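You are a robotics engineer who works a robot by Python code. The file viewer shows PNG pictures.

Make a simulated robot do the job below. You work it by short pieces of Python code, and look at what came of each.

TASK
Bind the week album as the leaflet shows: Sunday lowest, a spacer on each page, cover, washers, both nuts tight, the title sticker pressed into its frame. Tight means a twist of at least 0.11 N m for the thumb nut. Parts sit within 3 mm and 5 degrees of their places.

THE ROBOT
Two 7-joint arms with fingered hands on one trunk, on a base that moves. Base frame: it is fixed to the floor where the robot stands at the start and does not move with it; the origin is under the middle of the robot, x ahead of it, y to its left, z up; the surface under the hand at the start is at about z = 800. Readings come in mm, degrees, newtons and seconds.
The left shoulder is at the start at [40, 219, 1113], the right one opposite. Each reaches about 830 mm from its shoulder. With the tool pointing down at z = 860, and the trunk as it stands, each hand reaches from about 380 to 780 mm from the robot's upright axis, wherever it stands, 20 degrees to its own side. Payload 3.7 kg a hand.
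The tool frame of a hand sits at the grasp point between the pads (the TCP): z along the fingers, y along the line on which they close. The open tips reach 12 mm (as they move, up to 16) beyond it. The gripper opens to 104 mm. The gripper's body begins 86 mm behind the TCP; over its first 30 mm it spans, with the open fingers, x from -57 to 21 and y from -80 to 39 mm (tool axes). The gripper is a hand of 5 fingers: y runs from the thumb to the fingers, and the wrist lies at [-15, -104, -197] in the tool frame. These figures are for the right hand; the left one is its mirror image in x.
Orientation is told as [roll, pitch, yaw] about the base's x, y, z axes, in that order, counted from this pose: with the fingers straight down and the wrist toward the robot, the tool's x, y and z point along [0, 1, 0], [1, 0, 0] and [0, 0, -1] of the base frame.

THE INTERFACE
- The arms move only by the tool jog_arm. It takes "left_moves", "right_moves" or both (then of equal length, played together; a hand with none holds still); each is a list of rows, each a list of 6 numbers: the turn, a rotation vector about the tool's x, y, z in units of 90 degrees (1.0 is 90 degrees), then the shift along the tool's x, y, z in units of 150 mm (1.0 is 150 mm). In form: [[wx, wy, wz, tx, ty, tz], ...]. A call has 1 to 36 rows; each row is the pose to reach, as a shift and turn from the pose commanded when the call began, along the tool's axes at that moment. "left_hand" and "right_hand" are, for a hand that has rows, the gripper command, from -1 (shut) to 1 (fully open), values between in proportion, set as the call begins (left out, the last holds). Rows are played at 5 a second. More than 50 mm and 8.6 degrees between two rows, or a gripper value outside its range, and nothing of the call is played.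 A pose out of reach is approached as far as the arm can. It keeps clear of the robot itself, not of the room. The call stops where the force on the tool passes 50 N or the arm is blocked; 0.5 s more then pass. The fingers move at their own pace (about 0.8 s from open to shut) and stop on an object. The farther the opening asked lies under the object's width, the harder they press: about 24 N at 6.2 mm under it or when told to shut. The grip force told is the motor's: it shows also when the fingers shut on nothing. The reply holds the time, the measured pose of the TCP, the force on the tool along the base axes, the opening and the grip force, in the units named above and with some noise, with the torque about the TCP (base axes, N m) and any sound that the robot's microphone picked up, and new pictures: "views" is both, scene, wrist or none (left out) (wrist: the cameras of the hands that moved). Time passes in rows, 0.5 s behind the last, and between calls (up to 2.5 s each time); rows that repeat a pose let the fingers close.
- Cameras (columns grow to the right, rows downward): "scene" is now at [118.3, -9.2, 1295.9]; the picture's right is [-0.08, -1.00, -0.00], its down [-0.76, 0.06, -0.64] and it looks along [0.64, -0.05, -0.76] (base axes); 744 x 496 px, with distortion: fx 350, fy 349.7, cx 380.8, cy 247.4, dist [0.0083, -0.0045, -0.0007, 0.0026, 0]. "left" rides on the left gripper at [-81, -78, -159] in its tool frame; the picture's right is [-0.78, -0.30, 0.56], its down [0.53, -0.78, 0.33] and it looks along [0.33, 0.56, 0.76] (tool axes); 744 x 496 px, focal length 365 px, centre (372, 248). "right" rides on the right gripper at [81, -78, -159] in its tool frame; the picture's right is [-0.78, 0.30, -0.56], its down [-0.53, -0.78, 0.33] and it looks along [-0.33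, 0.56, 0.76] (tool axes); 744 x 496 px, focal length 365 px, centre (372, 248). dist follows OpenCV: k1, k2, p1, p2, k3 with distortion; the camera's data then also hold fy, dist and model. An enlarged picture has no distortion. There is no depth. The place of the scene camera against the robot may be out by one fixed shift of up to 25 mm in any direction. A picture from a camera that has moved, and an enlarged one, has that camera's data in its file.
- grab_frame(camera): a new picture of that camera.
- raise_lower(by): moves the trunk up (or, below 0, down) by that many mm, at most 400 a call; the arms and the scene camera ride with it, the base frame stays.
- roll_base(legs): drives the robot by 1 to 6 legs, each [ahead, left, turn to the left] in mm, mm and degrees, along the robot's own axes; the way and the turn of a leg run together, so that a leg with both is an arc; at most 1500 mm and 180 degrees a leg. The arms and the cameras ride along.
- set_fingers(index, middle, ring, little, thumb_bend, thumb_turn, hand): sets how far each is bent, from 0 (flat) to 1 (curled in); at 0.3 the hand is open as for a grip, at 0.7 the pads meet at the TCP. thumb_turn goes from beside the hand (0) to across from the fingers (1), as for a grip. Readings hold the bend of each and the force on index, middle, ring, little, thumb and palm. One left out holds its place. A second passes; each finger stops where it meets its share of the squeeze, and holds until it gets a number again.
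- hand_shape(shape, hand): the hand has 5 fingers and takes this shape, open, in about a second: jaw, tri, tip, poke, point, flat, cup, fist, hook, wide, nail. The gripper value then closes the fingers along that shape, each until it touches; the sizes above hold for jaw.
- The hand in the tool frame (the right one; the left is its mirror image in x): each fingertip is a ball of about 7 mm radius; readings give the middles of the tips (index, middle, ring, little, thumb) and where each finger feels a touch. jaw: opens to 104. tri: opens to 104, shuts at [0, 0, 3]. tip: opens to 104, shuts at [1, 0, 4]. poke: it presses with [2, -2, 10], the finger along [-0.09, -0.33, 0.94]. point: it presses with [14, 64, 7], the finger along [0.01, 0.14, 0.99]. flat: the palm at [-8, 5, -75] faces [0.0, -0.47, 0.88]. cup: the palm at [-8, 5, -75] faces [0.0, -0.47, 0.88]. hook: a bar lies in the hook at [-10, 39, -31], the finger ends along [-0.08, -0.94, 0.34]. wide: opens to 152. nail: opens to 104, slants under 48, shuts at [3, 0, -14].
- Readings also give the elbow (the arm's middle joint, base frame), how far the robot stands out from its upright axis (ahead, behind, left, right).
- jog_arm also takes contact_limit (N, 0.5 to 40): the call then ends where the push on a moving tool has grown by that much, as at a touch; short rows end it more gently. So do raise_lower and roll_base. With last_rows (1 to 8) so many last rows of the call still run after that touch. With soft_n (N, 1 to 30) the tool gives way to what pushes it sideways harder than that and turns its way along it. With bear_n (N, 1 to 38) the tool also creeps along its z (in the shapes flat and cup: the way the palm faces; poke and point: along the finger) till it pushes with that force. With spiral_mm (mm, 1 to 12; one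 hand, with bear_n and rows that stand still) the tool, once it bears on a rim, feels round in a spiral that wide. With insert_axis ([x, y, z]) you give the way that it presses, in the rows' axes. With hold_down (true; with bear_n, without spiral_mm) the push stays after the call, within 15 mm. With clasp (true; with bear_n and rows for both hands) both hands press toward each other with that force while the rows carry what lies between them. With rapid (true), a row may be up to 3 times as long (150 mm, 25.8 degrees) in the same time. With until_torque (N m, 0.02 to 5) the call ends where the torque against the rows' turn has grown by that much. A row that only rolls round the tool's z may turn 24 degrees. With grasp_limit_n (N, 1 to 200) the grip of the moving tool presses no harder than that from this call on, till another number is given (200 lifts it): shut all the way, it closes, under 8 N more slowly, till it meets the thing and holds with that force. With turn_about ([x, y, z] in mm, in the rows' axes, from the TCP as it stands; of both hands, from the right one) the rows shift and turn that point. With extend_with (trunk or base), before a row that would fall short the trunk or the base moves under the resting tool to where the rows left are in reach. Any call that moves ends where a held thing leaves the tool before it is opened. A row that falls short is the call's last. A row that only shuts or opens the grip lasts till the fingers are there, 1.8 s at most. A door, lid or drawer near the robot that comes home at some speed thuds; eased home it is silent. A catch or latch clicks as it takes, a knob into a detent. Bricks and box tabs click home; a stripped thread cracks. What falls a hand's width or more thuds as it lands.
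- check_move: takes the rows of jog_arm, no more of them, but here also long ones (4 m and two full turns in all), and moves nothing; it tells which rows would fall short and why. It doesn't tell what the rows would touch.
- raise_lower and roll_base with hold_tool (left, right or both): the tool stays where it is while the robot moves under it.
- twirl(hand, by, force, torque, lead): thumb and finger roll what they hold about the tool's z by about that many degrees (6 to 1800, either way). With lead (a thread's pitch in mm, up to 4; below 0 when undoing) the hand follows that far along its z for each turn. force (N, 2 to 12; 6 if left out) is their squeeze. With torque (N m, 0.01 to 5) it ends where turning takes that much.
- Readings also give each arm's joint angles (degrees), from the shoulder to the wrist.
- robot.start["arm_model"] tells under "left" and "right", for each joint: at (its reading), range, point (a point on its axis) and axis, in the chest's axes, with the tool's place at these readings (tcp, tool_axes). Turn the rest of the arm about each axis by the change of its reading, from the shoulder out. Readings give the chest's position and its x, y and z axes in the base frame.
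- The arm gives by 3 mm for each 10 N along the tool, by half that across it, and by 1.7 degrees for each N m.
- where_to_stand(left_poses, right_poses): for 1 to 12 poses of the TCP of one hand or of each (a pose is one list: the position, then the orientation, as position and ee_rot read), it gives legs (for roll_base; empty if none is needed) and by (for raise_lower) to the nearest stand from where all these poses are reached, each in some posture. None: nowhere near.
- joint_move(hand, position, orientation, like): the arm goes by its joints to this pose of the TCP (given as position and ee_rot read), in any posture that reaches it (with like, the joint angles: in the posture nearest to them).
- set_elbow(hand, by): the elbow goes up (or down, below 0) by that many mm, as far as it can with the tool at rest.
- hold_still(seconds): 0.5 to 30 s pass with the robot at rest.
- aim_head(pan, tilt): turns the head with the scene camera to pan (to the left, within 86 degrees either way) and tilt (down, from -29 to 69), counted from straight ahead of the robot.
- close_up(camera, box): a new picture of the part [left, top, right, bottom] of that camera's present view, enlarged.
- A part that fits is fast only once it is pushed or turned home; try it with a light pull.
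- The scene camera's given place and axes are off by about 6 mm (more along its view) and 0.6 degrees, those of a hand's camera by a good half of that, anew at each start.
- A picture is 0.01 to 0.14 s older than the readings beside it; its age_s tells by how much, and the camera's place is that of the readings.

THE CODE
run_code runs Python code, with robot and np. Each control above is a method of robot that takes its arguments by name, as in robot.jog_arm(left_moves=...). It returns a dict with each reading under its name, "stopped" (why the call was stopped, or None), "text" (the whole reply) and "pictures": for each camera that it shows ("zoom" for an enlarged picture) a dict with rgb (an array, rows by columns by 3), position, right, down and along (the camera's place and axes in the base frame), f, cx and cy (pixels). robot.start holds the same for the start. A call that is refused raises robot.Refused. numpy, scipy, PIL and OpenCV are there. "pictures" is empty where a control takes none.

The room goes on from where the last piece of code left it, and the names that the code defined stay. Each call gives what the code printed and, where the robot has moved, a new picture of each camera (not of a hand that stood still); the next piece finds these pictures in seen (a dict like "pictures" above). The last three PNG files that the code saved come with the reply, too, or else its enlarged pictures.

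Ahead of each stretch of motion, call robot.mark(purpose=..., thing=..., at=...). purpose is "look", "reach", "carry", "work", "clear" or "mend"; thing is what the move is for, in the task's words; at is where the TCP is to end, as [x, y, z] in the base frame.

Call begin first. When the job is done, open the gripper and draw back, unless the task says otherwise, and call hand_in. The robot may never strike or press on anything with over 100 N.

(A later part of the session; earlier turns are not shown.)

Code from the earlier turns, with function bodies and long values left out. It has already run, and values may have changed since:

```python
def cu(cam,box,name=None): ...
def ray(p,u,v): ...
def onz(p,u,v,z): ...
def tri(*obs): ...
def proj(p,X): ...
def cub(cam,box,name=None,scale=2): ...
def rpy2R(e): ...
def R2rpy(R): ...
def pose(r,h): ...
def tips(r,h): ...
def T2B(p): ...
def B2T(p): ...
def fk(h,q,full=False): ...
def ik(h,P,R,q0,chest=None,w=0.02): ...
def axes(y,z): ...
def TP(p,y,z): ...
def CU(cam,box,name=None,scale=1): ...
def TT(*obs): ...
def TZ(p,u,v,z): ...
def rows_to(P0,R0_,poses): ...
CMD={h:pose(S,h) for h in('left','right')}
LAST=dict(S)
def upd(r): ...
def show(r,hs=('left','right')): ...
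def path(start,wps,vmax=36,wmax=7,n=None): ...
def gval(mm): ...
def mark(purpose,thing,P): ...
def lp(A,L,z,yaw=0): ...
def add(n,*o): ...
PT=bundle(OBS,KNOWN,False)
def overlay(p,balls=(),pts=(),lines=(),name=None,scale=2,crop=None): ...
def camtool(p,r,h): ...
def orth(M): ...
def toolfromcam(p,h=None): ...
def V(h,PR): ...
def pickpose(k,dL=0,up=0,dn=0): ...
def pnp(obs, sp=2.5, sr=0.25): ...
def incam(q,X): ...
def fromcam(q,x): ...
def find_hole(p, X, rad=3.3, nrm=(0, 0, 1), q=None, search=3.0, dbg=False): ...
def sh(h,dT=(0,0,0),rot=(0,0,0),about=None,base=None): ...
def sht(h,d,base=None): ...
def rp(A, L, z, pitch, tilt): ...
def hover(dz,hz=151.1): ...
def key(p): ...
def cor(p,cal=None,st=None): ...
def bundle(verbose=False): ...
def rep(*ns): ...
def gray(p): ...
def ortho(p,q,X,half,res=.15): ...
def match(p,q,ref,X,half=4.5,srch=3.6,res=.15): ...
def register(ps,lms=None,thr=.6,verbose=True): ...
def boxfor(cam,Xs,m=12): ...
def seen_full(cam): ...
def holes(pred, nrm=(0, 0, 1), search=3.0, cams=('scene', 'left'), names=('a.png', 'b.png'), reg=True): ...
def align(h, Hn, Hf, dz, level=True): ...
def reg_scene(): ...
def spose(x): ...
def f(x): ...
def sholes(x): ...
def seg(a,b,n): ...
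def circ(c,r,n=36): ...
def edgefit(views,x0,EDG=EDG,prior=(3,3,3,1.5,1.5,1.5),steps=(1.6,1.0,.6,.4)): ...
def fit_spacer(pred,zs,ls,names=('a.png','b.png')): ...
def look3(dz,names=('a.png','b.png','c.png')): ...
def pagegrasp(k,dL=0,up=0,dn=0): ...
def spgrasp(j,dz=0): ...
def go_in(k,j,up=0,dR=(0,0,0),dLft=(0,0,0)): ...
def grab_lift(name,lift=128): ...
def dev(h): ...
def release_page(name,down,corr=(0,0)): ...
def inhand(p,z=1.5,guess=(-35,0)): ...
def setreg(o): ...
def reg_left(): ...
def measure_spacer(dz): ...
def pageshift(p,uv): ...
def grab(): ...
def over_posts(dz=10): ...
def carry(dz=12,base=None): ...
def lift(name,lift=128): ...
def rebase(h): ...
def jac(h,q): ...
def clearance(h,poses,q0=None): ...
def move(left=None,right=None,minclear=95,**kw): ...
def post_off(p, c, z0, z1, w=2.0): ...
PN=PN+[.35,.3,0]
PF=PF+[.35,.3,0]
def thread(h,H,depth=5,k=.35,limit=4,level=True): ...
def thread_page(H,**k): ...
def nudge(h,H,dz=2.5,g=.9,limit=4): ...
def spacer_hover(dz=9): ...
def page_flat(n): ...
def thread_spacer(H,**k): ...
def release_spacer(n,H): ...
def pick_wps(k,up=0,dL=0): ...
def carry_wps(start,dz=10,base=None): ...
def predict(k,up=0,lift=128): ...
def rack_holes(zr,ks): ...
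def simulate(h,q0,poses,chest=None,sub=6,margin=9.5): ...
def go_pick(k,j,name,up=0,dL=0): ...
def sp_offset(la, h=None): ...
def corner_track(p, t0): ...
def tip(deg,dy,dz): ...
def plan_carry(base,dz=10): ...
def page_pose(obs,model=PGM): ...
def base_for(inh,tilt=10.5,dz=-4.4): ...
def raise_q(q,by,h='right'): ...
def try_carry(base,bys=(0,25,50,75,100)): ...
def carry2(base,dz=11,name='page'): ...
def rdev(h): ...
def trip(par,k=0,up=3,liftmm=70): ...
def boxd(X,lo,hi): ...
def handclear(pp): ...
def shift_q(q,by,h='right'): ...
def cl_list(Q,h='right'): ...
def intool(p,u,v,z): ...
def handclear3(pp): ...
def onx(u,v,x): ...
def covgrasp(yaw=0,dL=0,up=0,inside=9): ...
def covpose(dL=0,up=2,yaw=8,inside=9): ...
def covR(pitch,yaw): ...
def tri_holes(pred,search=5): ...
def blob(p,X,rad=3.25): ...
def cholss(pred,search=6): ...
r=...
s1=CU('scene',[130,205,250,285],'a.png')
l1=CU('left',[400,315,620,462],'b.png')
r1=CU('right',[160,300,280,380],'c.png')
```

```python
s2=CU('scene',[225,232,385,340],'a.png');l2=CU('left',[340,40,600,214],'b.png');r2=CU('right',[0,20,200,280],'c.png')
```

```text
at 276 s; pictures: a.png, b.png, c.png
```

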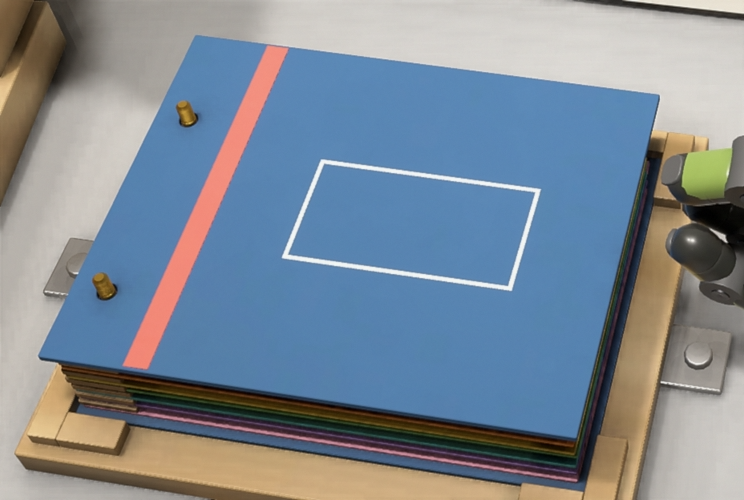

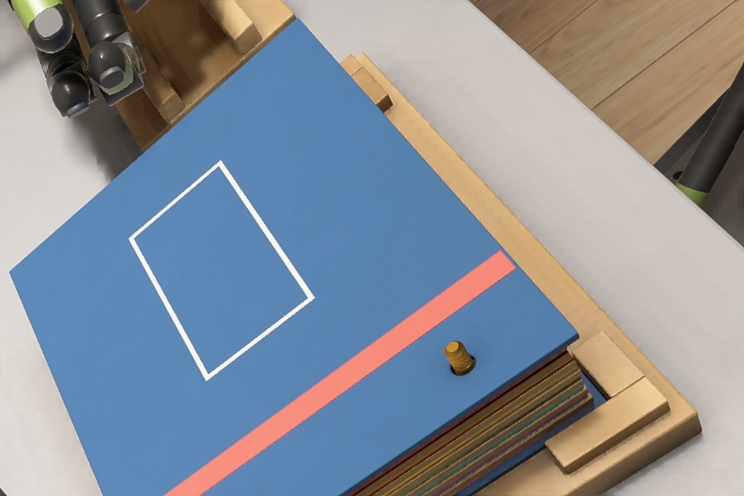

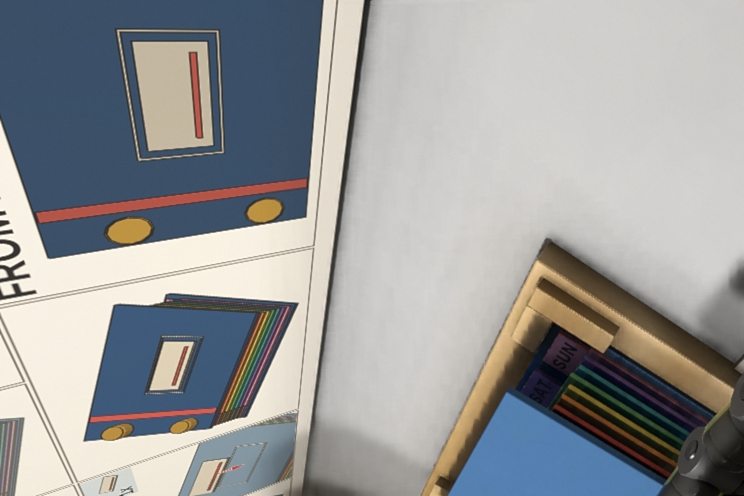

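```python
def reg_wait():
    register([CU('left',boxfor('left',[PT[k] for k in g],22)) for g in [('screwL','jNL','c2'),('pegL','pegR','stNR')]])
reg_wait()
FR={n:TT((s2,*a),(l2,*b)) for n,a,b in [('fTL',(321,159),(207,381)),('fTR',(541,189),(128,238)),('fBR',(512,291),(221,160)),('fBL',(282,258),(316,298)),('BL',(40,356),(578,335)),('BR',(576,438),(297,17)),('TR',(659,95),(10,272))]}
for n in FR: print(n,*FR[n])
SK={n:TT(*o) for n,o in {'NR':((s1,486,208),(l1,189,63)),'NL':((s1,244,196),(l1,397,402)),'FL':((s1,290,115),(l1,245,489)),'FR':((s1,524,123),(r1,171,326)),'blkNR':((s1,535,176),(l1,120,69)),'blkNRr':((s1,535,176),(r1,268,350)),'wf':((s1,388,293),(l1,382,300)),'wf3':((s1,388,293),(r1,417,253))}.items()}
for n in SK: print(n,*SK[n])
for uv in [(241,165),(300,60),(584,70),(535,176)]: print(TZ(s1,*uv,867.5))
print(TZ(s1,588,272,826.5),TZ(s1,305,263,826.5))
w=[TZ2 for TZ2 in []]
a_=[np.array(TZ(l1,*uv,827.7)) for uv in[(340,293),(427,308),(376,256),(390,345),(366,298),(399,302)]];print(np.linalg.norm(a_[0]-a_[1]),np.linalg.norm(a_[2]-a_[3]),np.linalg.norm(a_[4]-a_[5]))
```

```text
left reg [ 0.97 -0.02 -0.29  0.   -0.02 -0.09] {'screwL': 0.2, 'plNL': 0.3, 'plFL': 0.1, 'c2': 1.0, 'c3': 0.2, 'jNL': 0.4, 'pegR': 0.1, 'nn': 0.2, 'nf': 0.2, 'stNR': 0.1}
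fTL [416.43 205.82 853.73] [0.04 0.04]
fTR [416.12 129.46 853.87] [0.22 0.22]
fBR [376.04 129.64 853.54] [0.12 0.12]
fBL [376.33 205.94 853.53] [0.02 0.02]
BL [330.67 268.51 852.51] [0.06 0.06]
BR [329.54  98.58 853.44] [0.33 0.33]
TR [462.27  98.08 853.07] [0.08 0.08]
NR [438.7  353.49 869.08] [0.2 0.2]
NL [431.66 417.09 870.12] [0.03 0.03]
FL [460.96 420.31 870.29] [0.45 0.45]
FR [468.86 358.   868.23] [0.35 0.35]
blkNR [452.61 347.28 867.35] [0.19 0.19]
blkNRr [452.39 347.28 867.36] [0.02 0.02]
wf [436.95 398.61 826.96] [0.2 0.2]
wf3 [437.63 399.91 825.09] [0.33 0.33]
[443.64 426.23 867.5 ]
[482.69 431.21 867.5 ]
[491.44 351.6  867.5 ]
[452.26 347.16 867.5 ]
[452.91 347.48 826.5 ] [443.49 427.4  826.5 ]
16.35716216313398 15.929273606608268 6.210082826653031
at 276 s; pictures: 1047_zoom.png, 1049_zoom.png
```

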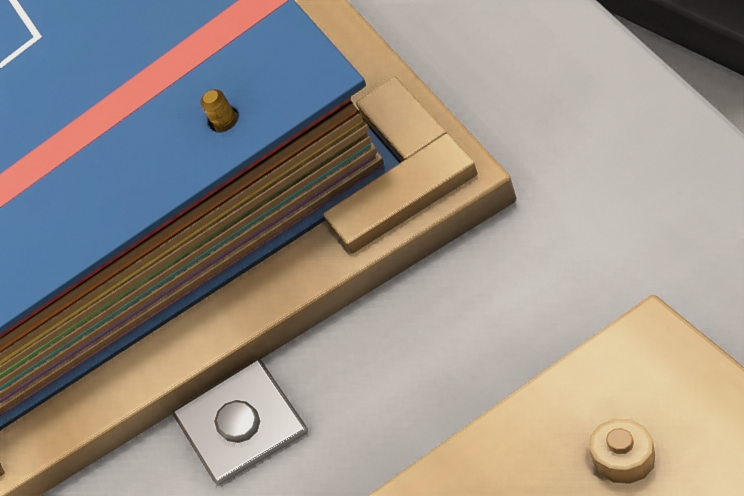

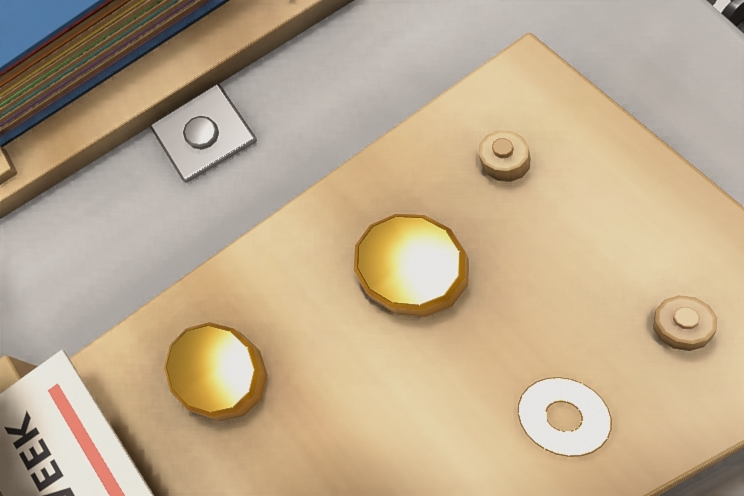

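```python
sN=CU('scene',[130,260,230,327],'a.png');lN=CU('left',[560,250,720,390],'b.png')
print(B2T(PT['wn']),B2T(PT['nn']),B2T(PT['nf']))
def washer_fit(p,X,z,search=3):
    uv,s=find_hole(p,T2B(X),8.0,T2B([0,0,1.]),search=search);return np.array(TZ(p,uv[0],uv[1],z)),uv
a,ua=washer_fit(sN,[359,403,827.5],827.5);b,ub=washer_fit(lN,[359,403,827.5],827.5);WN,e=TT((sN,*ua),(lN,*ub));print(a,b,WN,e)
t=lp(WN[0]-3.5,WN[1]-1.3,852,50);w=[lp(400,385,915,28),lp(WN[0]-3.5,WN[1]-3,875,47),t]
pp=path(CMD['left'],w);c,Q,E=clearance('left',pp);print(c,Q[-1].round(),E[-1].round())
print(robot.check_move(left_moves=rows_to(*CMD['left'],pp))['text'].split('\n')[0])
mark('reach','washer',lp(WN[0],WN[1],821,50)[0])
r=upd(robot.hand_shape(shape='nail',hand='left'));print(r['left_fingertips'])
r=move(left=w,lg=26,vmax=28,views='both')
reg_scene();zs=CU('scene',[110,230,230,330],'a.png');la=CU('left',[300,220,540,400],'b.png')
```

```text
[359.04 403.13 827.59] [365.68 363.2  836.85] [416.8  364.06 837.  ]
[358.82 403.21 827.5 ] [359.35 403.34 827.5 ] [359.17 403.41 827.14] [0.19 0.19]
269.9119583820532 [ 67.  77. -75. 107. 102. -52. -32.] [  -1.  540. 1080.]
every row is in reach
[[-0.1, 56.8, 3.3], [8.0, -4.1, -47.9], [25.3, -7.5, -55.2], [36.2, -9.0, -61.5], [-0.1, -60.0, 1.9]]
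t 279.1 stopped None chest [1.2, 1.2, 1108.6]
left T [362.37 404.22 848.9 ] err [ 6.7   2.11 -3.1 ] [-0.4  -0.32 -0.5 ] F [0.  0.  0.4] M [-0.02  0.03 -0.05] gap 26.7 gf 0.0 [0.0, 0.0, 0.0, 0.1, 0.1, 0.0]
   q [64.4, 75.8, -71.8, 104.9, 101.9, -52.2, -33.3] elb [   1.  536. 1077.] tips [[-2.5, 20.0, -13.6], [8.0, -4.1, -47.9], [25.3, -7.5, -55.2], [36.2, -9.0, -61.5], [-2.1, -20.9, -14.9]]
scene reg [ 0.05  0.06 -0.   -0.01  0.   -0.  ] {'c1': 0.3, 'c2': 0.1, 'c3': 0.1, 'jNL': 0.4}
at 279 s; pictures: scene, left, a.png, b.png
```

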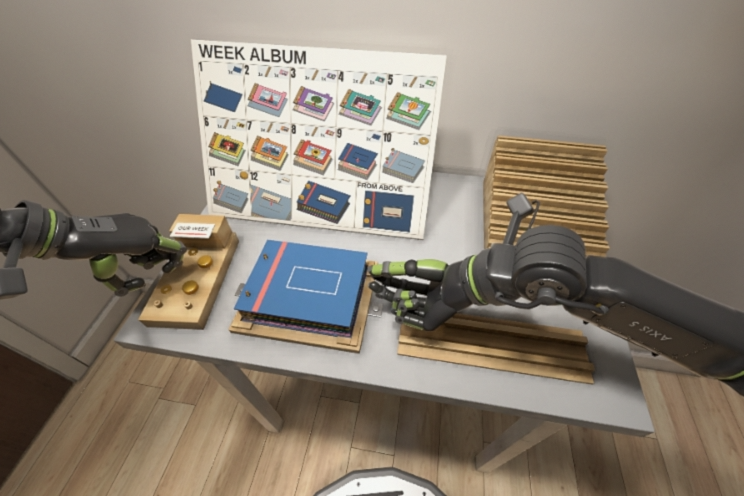

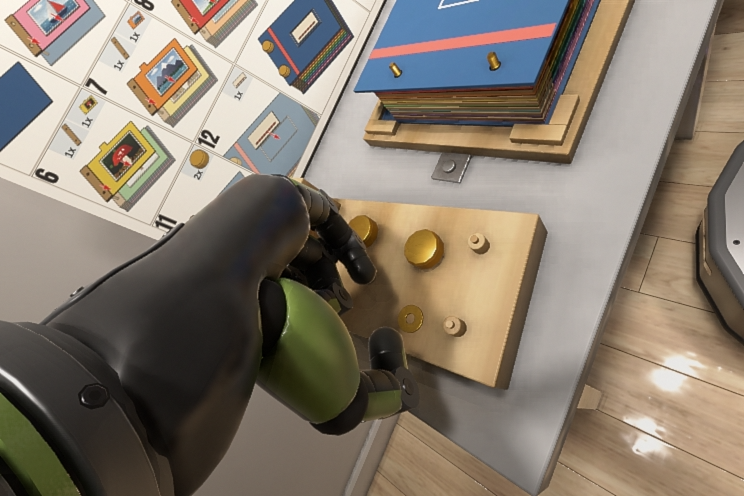

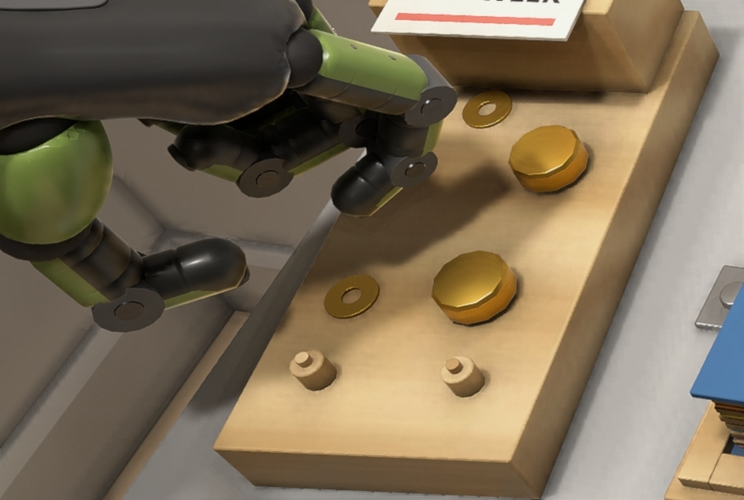

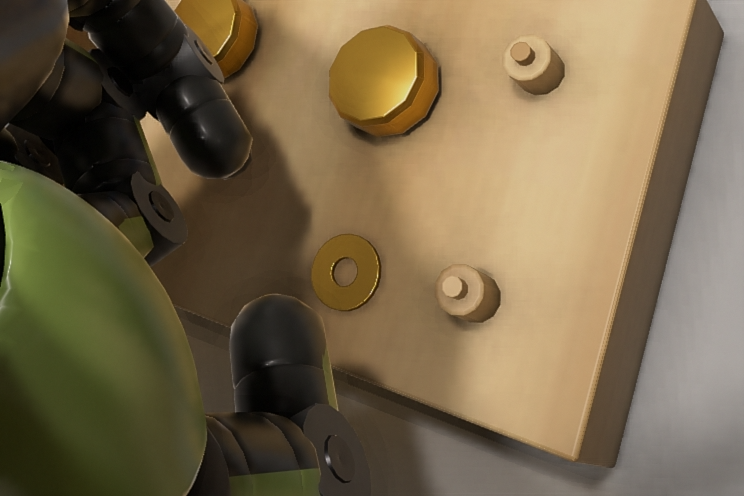

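```python
register([CU('left',boxfor('left',[PT[k] for k in g],22)) for g in [('screwL','jNL','c2'),('pegL','pegR','nn')]])
a,ua=washer_fit(la,WN,827.3);print(a,ua)
def tooltrue(p):
    # tool pose that goes with the registered camera
    h=p['cam'];q=cor(p);q0=cor(p,st={});P_,R_=toolfromcam(p)
    M=np.array([q['right'],q['down'],q['along']]).T;M0=np.array([q0['right'],q0['down'],q0['along']]).T;D=M@M0.T
    return np.array(q['position'])+D@(P_-np.array(q0['position'])),D@R_
Pt,Rt=tooltrue(la);print(B2T(Pt),B2T(toolfromcam(la)[0]))
ft=np.array(LAST['left_fingertips']);X=[Pt+Rt@ft[i] for i in(0,4)]
print('tips',B2T(X[0]),B2T(X[1]),'mid',B2T((X[0]+X[1])/2),'washer in tool',Rt.T@(T2B(a)-Pt))
print('tri thumb',TT((zs,222,263),(la,279,338)),'index',TT((zs,355,193),(la,213,139)))
circ=lambda c,r,ax:[c+r*(np.cos(t)*ax[0]+np.sin(t)*ax[1]) for t in np.linspace(0,2*np.pi,25)]
for p,nm in((la,'b.png'),(zs,'a.png')):
    q=cor(p);L_=[]
    for x in X:
        d=x-np.array(q['position']);d/=np.linalg.norm(d);e1=np.cross(d,[0,0,1]);e1/=np.linalg.norm(e1);L_.append(circ(x,7,(e1,np.cross(d,e1))))
    overlay(p,pts=X,lines=[[u,v] for c_ in L_ for u,v in zip(c_[:-1],c_[1:])],name=nm,scale=1.5)
```

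```text
left no landmarks
[359.54 402.38 827.3 ] [344.27 271.53]
[359.85 404.88 849.15] [359.85 404.88 849.15]
tips [373.38 390.09 862.91] [342.51 416.94 863.89] mid [357.95 403.51 863.4 ] washer in tool [-2.06  1.22 21.86]
tri thumb (array([343.51, 415.9 , 865.4 ]), array([0.07, 0.07])) index (array([372.03, 389.15, 867.88]), array([0.18, 0.18]))
at 279 s; pictures: b.png, a.png
```

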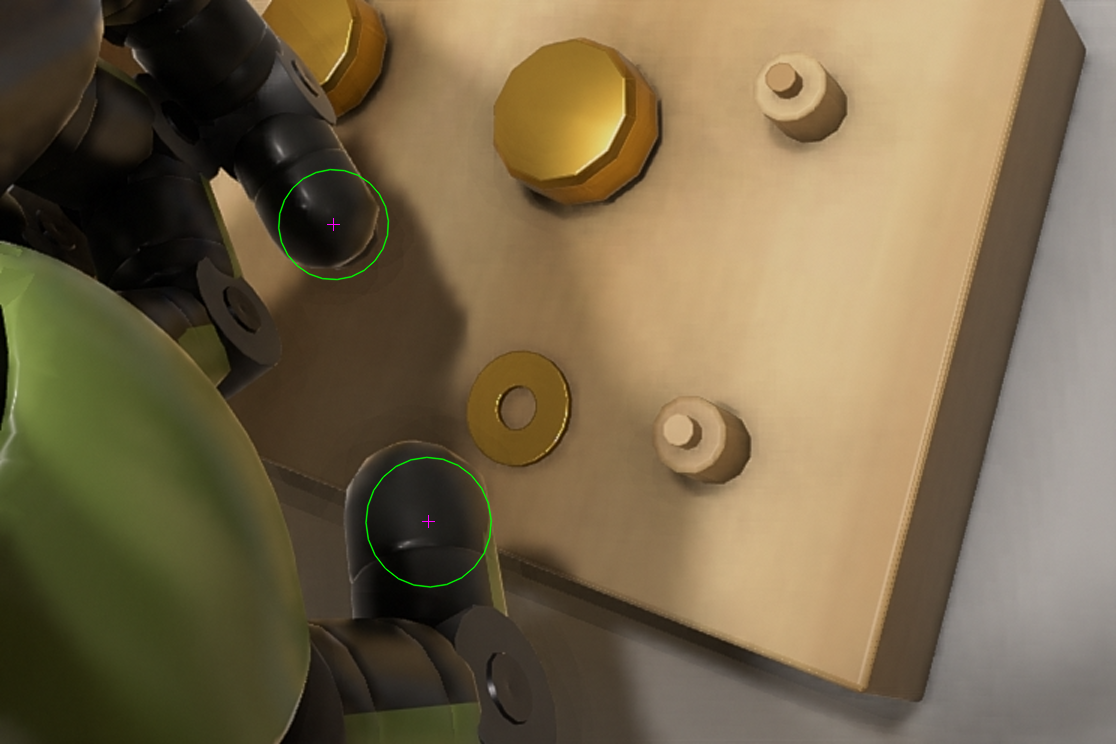

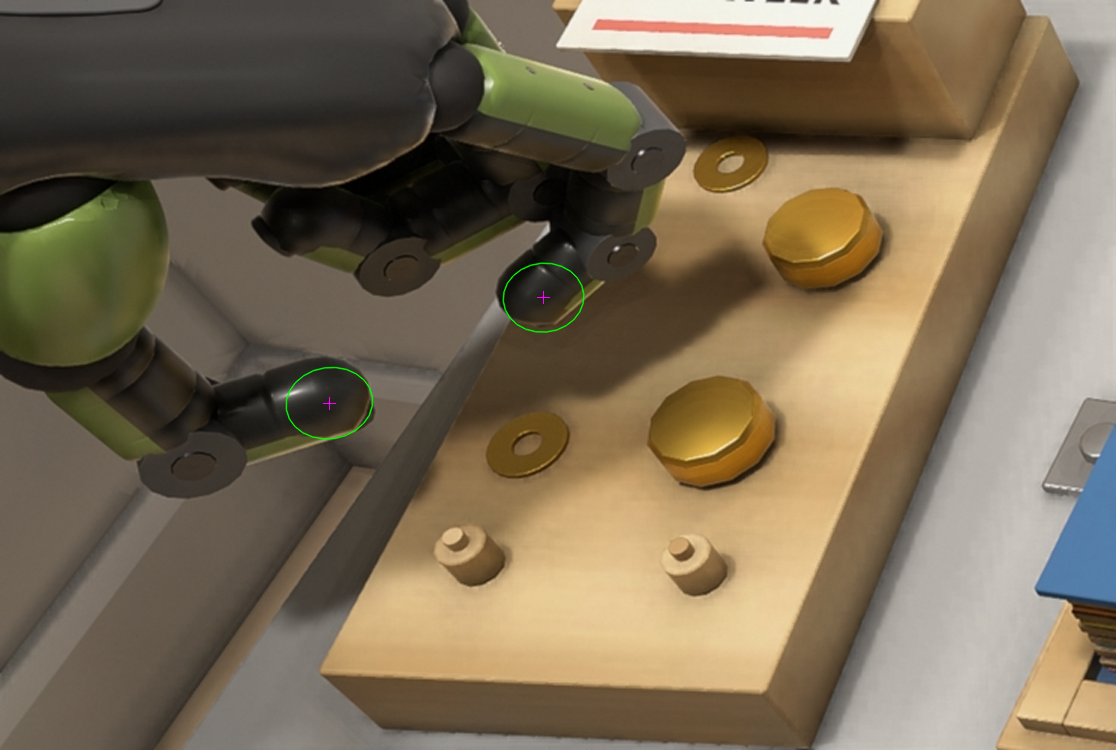

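```python
r=move(left=[sh('left',(1.6,-.3,-26))],vmax=9,contact_limit=3,views='both')
reg_scene();zs=CU('scene',[120,245,220,325],'a.png');la=CU('left',[300,220,480,360],'b.png')
def where_washer(la,WN,z=827.3):
    Pt,Rt=toolfromcam(la);a,ua=washer_fit(la,WN,z,search=4);ft=np.array(LAST['left_fingertips']);m=(ft[0]+ft[4])/2
    print('washer',a,'tool',Rt.T@(T2B(a)-Pt),'mid',m,'way',a-B2T(Pt+Rt@m));return a-B2T(Pt+Rt@m)
d=where_washer(la,WN)
```

```text
t 280.8 stopped None chest [1.2, 1.2, 1108.6]
left T [362.94 401.89 823.4 ] err [ 5.67  0.08 -2.6 ] [-0.4  -0.32 -0.5 ] F [0.29 0.07 0.3 ] M [-0.   -0.03 -0.04] gap 26.7 gf 0.1 [0.1, 0.1, 0.0, 0.0, 0.0, 0.1]
   q [61.6, 74.5, -72.8, 103.2, 101.0, -49.1, -35.0] elb [   7.  539. 1067.] tips [[-2.5, 20.0, -13.6], [8.0, -4.1, -47.9], [25.3, -7.5, -55.2], [36.2, -9.0, -61.5], [-2.1, -20.9, -14.9]]
scene reg [ 0.03  0.08 -0.02 -0.01  0.   -0.  ] {'c1': 0.3, 'c2': 0.1, 'c3': 0.1, 'jNL': 0.1}
washer [359.34 402.81 827.3 ] tool [-3.36 -0.47 -3.84] mid [ -2.3   -0.45 -14.25] way [ -0.65  -0.84 -10.41]
at 281 s; pictures: scene, left, a.png, b.png
```

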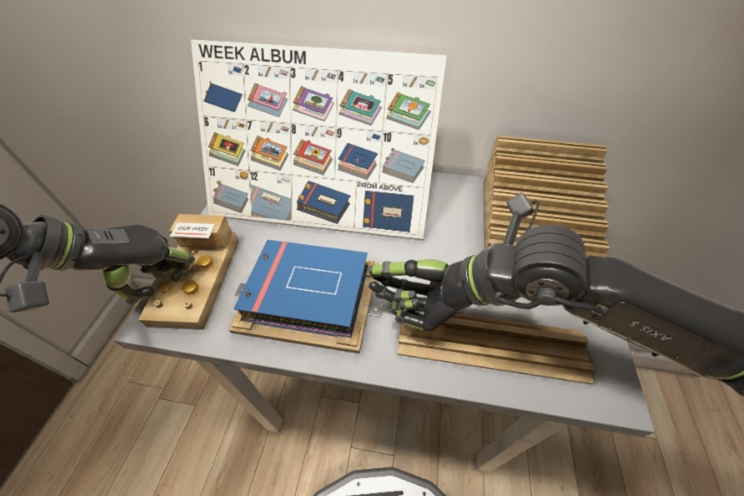

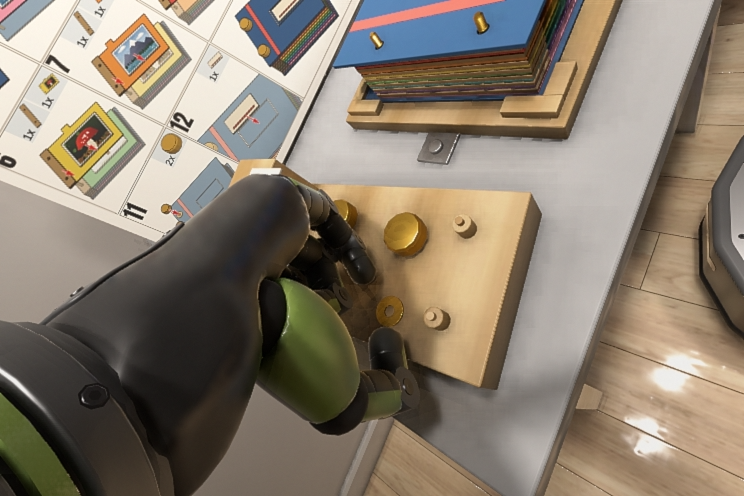

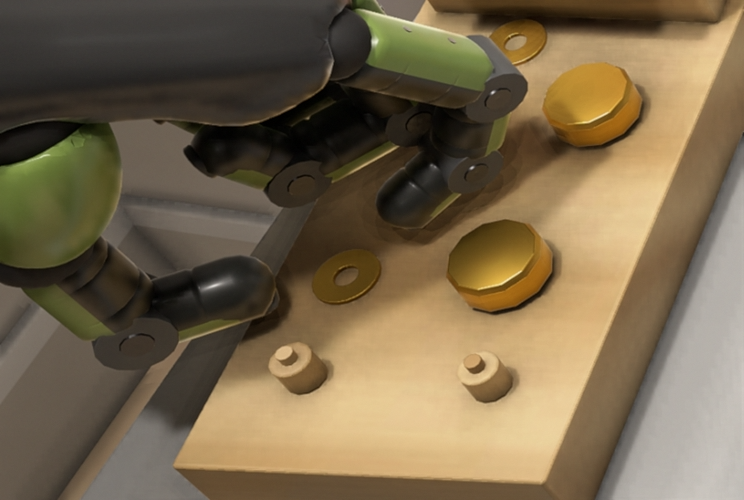

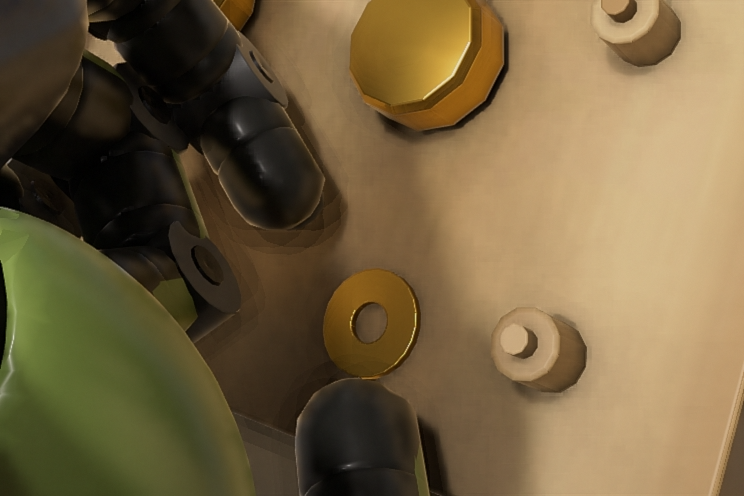

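```python
mark('work','washer',sh('left',(-.5,-.6,-4))[0])
r=move(left=[sh('left',(-.5,-.6,0))]*5,raw=True,bear_n=3,views='none');print(r['text'][:1500])
```

```text
t 282.2 stopped None chest [1.3, 1.2, 1108.6]
left T [363.19 403.4  817.3 ] err [0. 0. 0.] [0. 0. 0.] F [-0.09  0.39  0.3 ] M [-0.01 -0.    0.03] gap 26.5 gf 0.0 [0.5, 0.0, 0.1, 0.0, 0.1, 0.0]
   q [60.9, 74.3, -73.0, 103.0, 100.9, -48.2, -35.4] elb [   6.  536. 1062.] tips [[-2.5, 20.0, -13.6], [8.0, -4.1, -47.9], [25.3, -7.5, -55.2], [36.2, -9.0, -61.5], [-2.1, -20.9, -14.9]]
  >> left_touch: [[-5.8, 15.8, -7.2], -, -, -, -]
STOP: None
clock: 282.2
left_position: [448.4, 305.9, 817.3]
left_ee_rot: [-0.1, -0.5, -54.2]
left_force: [0.0, 0.4, 0.3]
left_mean force: [0.11, 0.03, -0.06]
left_moment: [-0.01, 0.0, 0.03]
left_finger_gap: 26.5
left_gripper_force: 0.0
left_shape: nail
left_bend: [0.71, 0.93, 0.95, 0.96, 0.5, 1.0]
left_finger forces: [0.5, 0.0, 0.1, 0.0, 0.1, 0.0]
left_fingertips: [[-2.5, 20.0, -13.6], [8.0, -4.1, -47.9], [25.3, -7.5, -55.2], [36.2, -9.0, -61.5], [-2.1, -20.9, -14.9]]
left_touch: [[-5.8, 15.8, -7.2], -, -, -, -]
left_joint angles: [60.9, 74.3, -73.0, 103.0, 100.9, -48.2, -35.4]
left_elbow: [132.8, 519.2, 1062.5]
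right_position: [401.6, -25.8, 883.7]
right_ee_rot: [28.0, 84.4, -82.2]
right_force: [-0.8, 0.6, -1.2]
right_mean force: [0.08, 0.24, -0.03]
right_moment: [-0.02, 0.02, 0.0]
right_finger_gap: 11.7
right_gripper_force: 0.1
right_shape: tri
right_bend: [0.66, 0.66, 0.95, 0.96, 0.65, 1.0]
right_finger forces: [0.1, 0.1, 0.0, 0.1, 0.1, 0.0]
right_fingertips: [[8.9, 12.3, 4.2], [-9.3, 12.5, 4.4], [-24.7, -6.3, -54.9], [-35.7, -7.8, -61.8], [-0.1, -13.9, 2.7]]
right_joint angles: [36.5, 48.9, -51.7, 129.6, -117.5, 56.7, -6.2]
right_elbow: [181.8, -447.5, 941.0]
left joints allow a turn about the tool's z of: [160.0, -170.0]
trunk travel left (down, up): [-348.0, 124.0]
robot x, y, heading: [2.8, -2.2, -0.0]
stands out: [512.0, 375.0, 587.0, 522.0]
chest position: [1.3, 1.2, 1108.6]
chest axes: [[1.0, 0.0, -0.001], [0.0, 1.0, -0.0008], [0.001, 0.0008, 1.0]]
head pan, tilt: [-4.4, 49.8
at 282 s; pictures: scene, left
```

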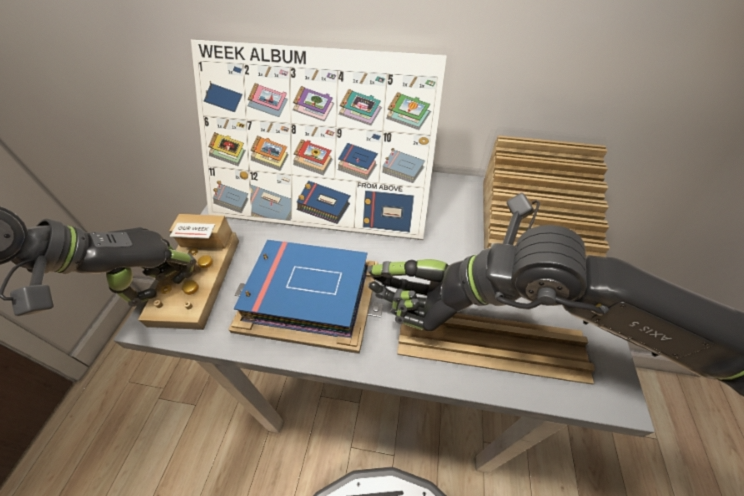

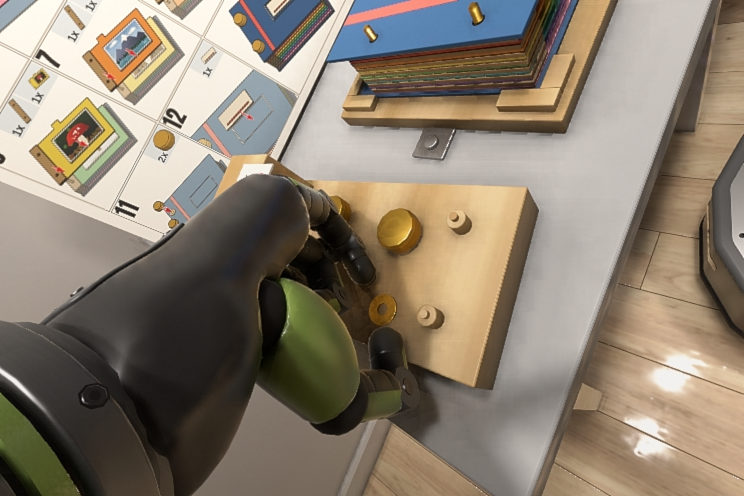

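```python
r=move(left=[CMD['left']]*4,raw=True,bear_n=3,views='none');print(r['left_mean force'])
la=CU('left',[300,220,480,360],'b.png');d=where_washer(la,WN)
```

```text
t 283.2 stopped None chest [1.2, 1.0, 1109.9]
left T [363.26 403.1  817.2 ] err [0. 0. 0.] [0. 0. 0.] F [-0.39 -0.51  3.9 ] M [-0.07  0.   -0.02] gap 26.3 gf 0.1 [3.3, 0.0, 0.0, 0.0, 0.6, 0.1]
   q [60.8, 74.2, -73.0, 102.9, 100.9, -48.1, -35.5] elb [   6.  536. 1062.] tips [[-2.5, 20.0, -13.6], [8.0, -4.1, -47.9], [25.3, -7.5, -55.2], [36.2, -9.0, -61.5], [-2.1, -20.9, -14.9]]
  >> left_touch: [[-5.4, 14.7, -6.6], -, -, -, [-2.1, -20.9, -8.3]]
STOP: None
[-0.29, -0.47, 2.31]
washer [360.26 402.19 827.3 ] tool [-2.44 -0.51 -9.36] mid [ -2.3   -0.45 -14.25] way [-0.11 -0.1  -4.89]
at 283 s; pictures: scene, b.png
```

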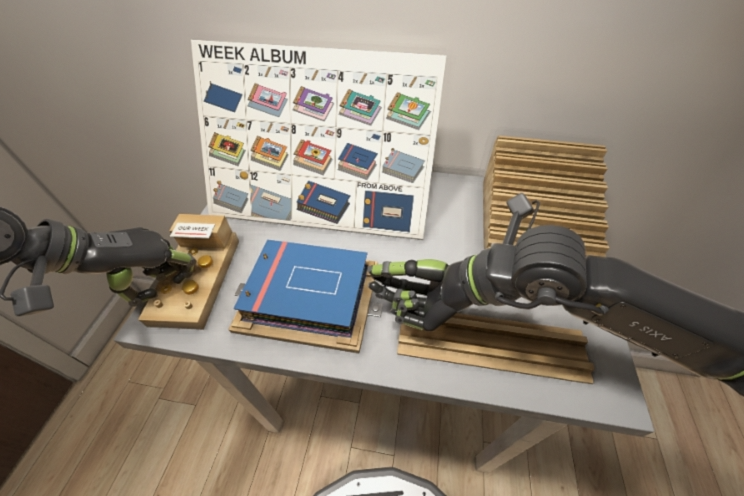

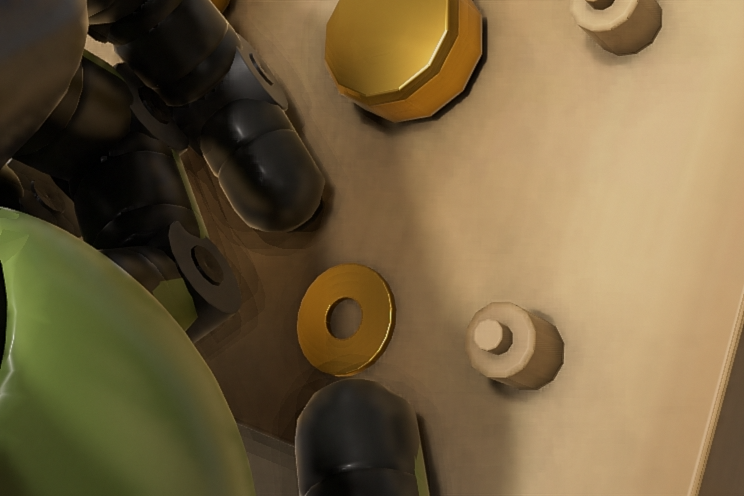

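```python
r=move(left=[CMD['left']]*4,raw=True,lg=0,grasp_limit_n=5,bear_n=3,views='none');print(r['left_mean force'])
la=CU('left',[300,220,480,360],'b.png');zs=CU('scene',[130,255,205,315],'a.png')
```

```text
t 284.5 stopped None chest [1.5, 0.8, 1109.9]
left T [363.56 403.17 817.7 ] err [0. 0. 0.] [0. 0. 0.] F [ 0.5 -0.8  3.3] M [-0.01  0.02  0.02] gap 10.5 gf 4.8 [3.3, 0.1, 0.0, 0.1, 1.5, 0.1]
   q [60.9, 74.3, -72.9, 103.0, 100.9, -48.2, -35.5] elb [   6.  536. 1062.] tips [[-4.0, 6.5, -14.1], [8.0, -4.1, -47.9], [25.3, -7.5, -55.2], [36.2, -9.0, -61.5], [-2.2, -19.0, -14.4]]
  >> left_touch: [[-5.1, 7.4, -6.9], -, -, -, [-3.0, -15.4, -7.6]]
STOP: None
[0.3, -0.37, 3.14]
at 284 s; pictures: scene, left, b.png, a.png
```

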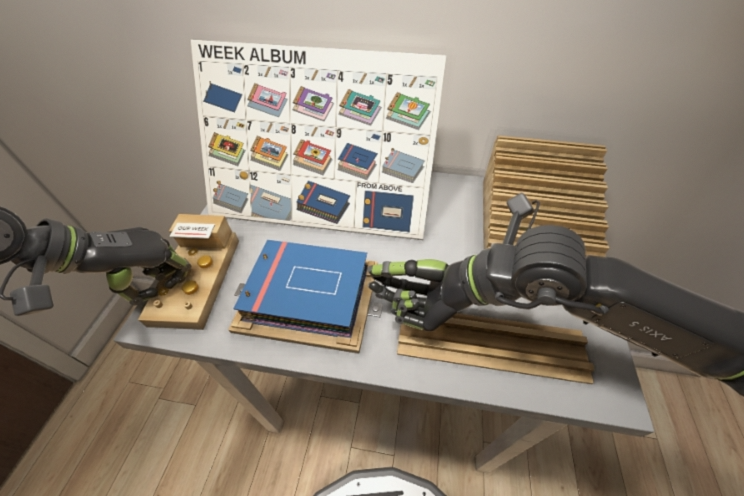

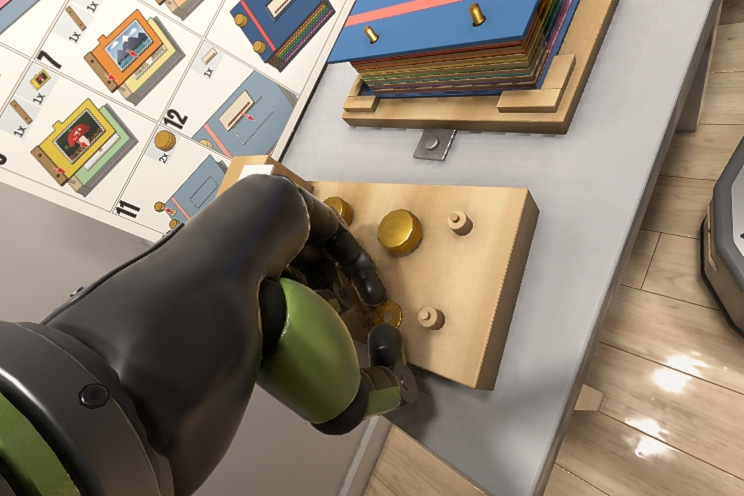

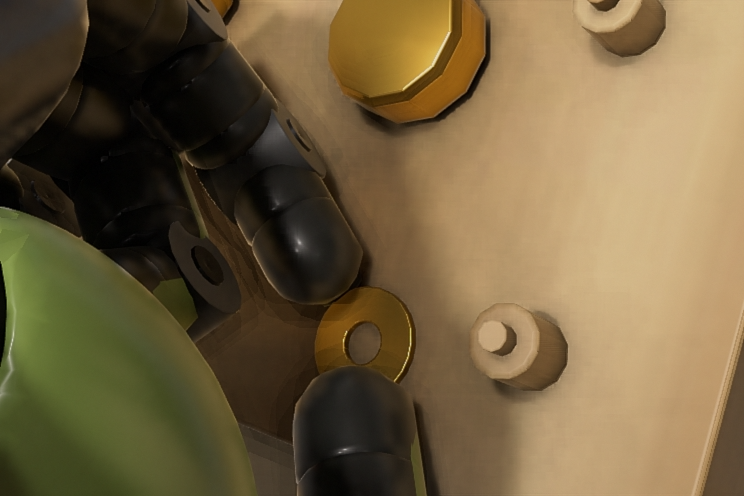

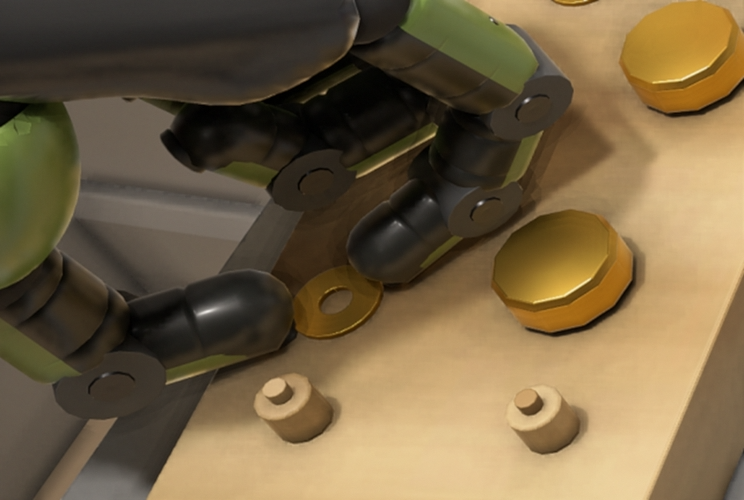

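```python
mark('carry','washer',T2B(PN+[0,0,-5]))
r=move(left=[sh('left',(0,0,z)) for z in(2,8,16,24)],raw=True,views='none')
la=CU('left',[300,220,480,360],'b.png');zs=CU('scene',[115,245,190,305],'a.png')
```

```text
t 285.8 stopped None chest [1.2, 1.6, 1109.9]
left T [362.24 402.65 841.1 ] err [ 2.19  0.77 -1.5 ] [-0.19 -0.14 -0.42] F [-0.36  0.63 -0.8 ] M [-0.04  0.    0.01] gap 8.0 gf 5.0 [5.3, 0.1, 0.0, 0.0, 5.4, 0.0]
   q [62.8, 75.2, -71.3, 104.3, 101.4, -51.3, -33.8] elb [   5.  536. 1068.] tips [[-3.7, 7.8, -12.7], [8.4, -2.9, -57.3], [25.5, -6.1, -63.0], [35.8, -7.3, -68.9], [-3.2, -16.3, -15.6]]
  >> left_touch: [[-2.0, 3.5, -6.8], -, -, -, [-2.3, -11.4, -7.2]]
at 286 s; pictures: scene, left, b.png, a.png
```

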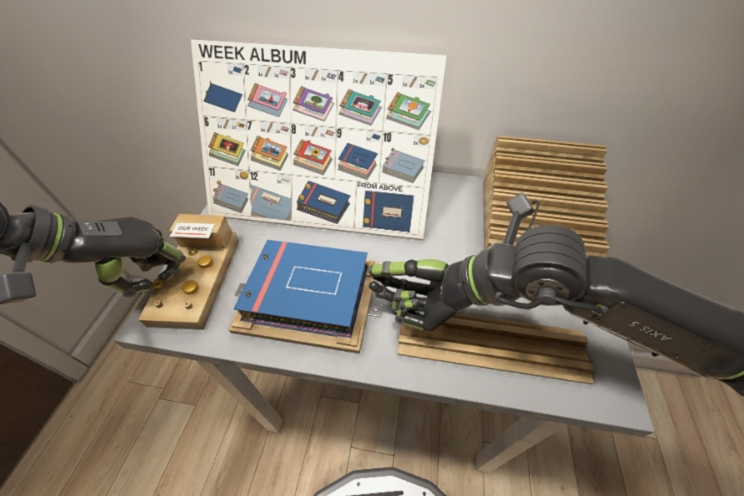

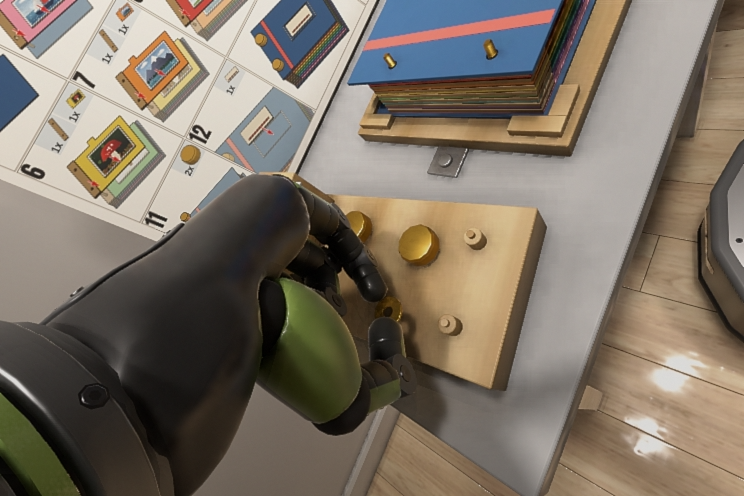

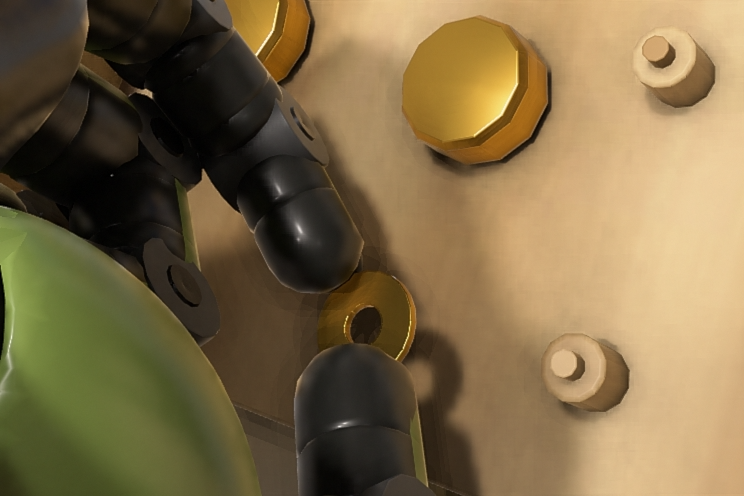

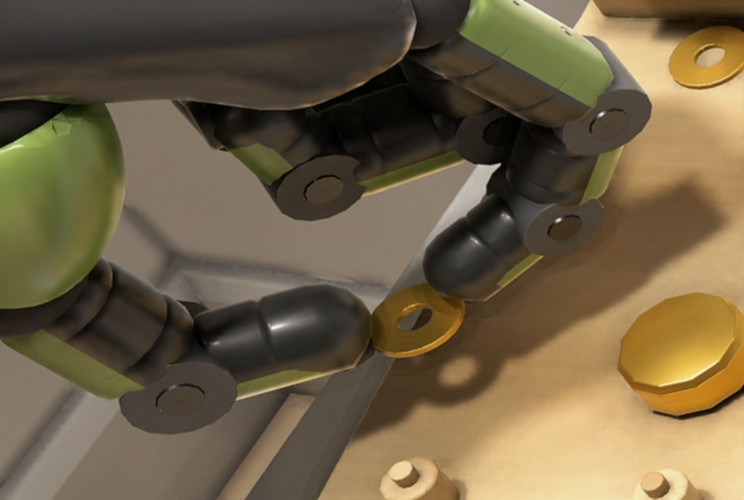

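```python
def washer_now(pred,cams=('scene','left'),names=('a.png','b.png','c.png'),search=3):
    ob=[];X=T2B(pred);P={}
    for cam in cams:
        p=CU(cam,boxfor(cam,[X+[0,0,3],X-[0,0,16]],34 if cam!='scene' else 24));P[cam]=p
        uv,s=find_hole(p,X,3.15,T2B([0,0,1.]),search=search);ob.append((cor(p),uv[0],uv[1]))
    Y,e=tri(*ob);print('washer',B2T(Y),e)
    for cam,nm in zip(cams,names):
        ring=[Y+8*np.array([np.cos(t),np.sin(t),0]) for t in np.linspace(0,2*np.pi,25)]
        overlay(P[cam],pts=[Y],lines=[[T2B(a),T2B(a)-[0,0,9]] for a in(PN,PF)]+[[u,v] for u,v in zip(ring[:-1:2],ring[1::2])],name=nm,scale=1.5)
    return B2T(Y),P
W0,e=TT((zs,414,319),(la,364,323));Pt,Rt=toolfromcam(la);print(W0,e,Rt.T@(T2B(W0)-Pt))
t=sh('left',PN+[0,0,7]-W0-.5*dev('left')*[1,1,0]);A,L,z=B2T(t[0]);c=B2T(CMD['left'][0])
mark('carry','washer',t[0])
r=move(left=[lp(c[0],c[1]-18,z+12,50),lp(A,L+25,z+14,50),t],vmax=22,views='both')
reg_scene();reg_left()
W,P=washer_now(PN+[0,0,7],('scene','left','right'),search=5);print(W-PN,dev('left'))
```

```text
[354.16 401.52 852.06] [0.29 0.29] [ -6.43  -4.08 -11.39]
t 288.3 stopped None chest [1.3, 1.1, 1110.3]
left T [363.87 258.33 860.  ] err [ 1.64  0.56 -0.01] [-0.19 -0.14 -0.42] F [ 0.75 -0.13  0.2 ] M [-0.   -0.02  0.02] gap 7.3 gf 5.0 [5.0, 0.0, 0.1, 0.1, 5.0, 0.1]
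   q [66.9, 63.5, -74.0, 122.1, 76.8, -53.9, 3.4] elb [  66.  524. 1056.] tips [[-3.7, 7.8, -12.7], [7.5, -1.9, -57.2], [24.8, -5.3, -63.8], [36.8, -6.2, -69.0], [-2.7, -16.4, -13.6]]
  >> left_touch: [[-1.6, 3.5, -7.4], -, -, -, [-1.9, -11.2, -6.9]]
scene reg [ 0.02  0.1  -0.   -0.01  0.   -0.  ] {'c1': 0.3, 'c2': 0.1, 'c3': 0.3, 'jNL': 0.3}
left reg [ 0.45 -0.4  -0.02  0.05  0.06 -0.03] {'c1': 20.3}
Traceback (most recent call last):
  File "code193", line 5, in washer_now
    uv,s=find_hole(p,X,3.15,T2B([0,0,1.]),search=search);ob.append((cor(p),uv[0],uv[1]))
         ~~~~~~~~~^^^^^^^^^^^^^^^^^^^^^^^^^^^^^^^^^^^^^^
  File "code24", line 17, in find_hole
    s=sc(ds);d=ds[s.argmax()]
  File "code24", line 15, in sc
    return np.sqrt(np.linalg.norm(smp(ro)-smp(ri),axis=2)+1).mean(1)
                                  ~~~^^^^
  File "code24", line 14, in smp
    M=(P[None]+ds[:,None]-0.5).astype(np.float32);return cv2.remap(im,M[...,0],M[...,1],cv2.INTER_LINEAR)
                                                         ~~~~~~~~~^^^^^^^^^^^^^^^^^^^^^^^^^^^^^^^^^^^^^^^
cv2.error: OpenCV(4.12.0) /io/opencv/modules/imgproc/src/imgwarp.cpp:1713: error: (-215:Assertion failed) dst.cols < SHRT_MAX && dst.rows < SHRT_MAX && src.cols < SHRT_MAX && src.rows < SHRT_MAX in function 'remap'
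at 288 s; pictures: scene, left, 1090_zoom.png, 1092_zoom.png, 1094_zoom.png
```

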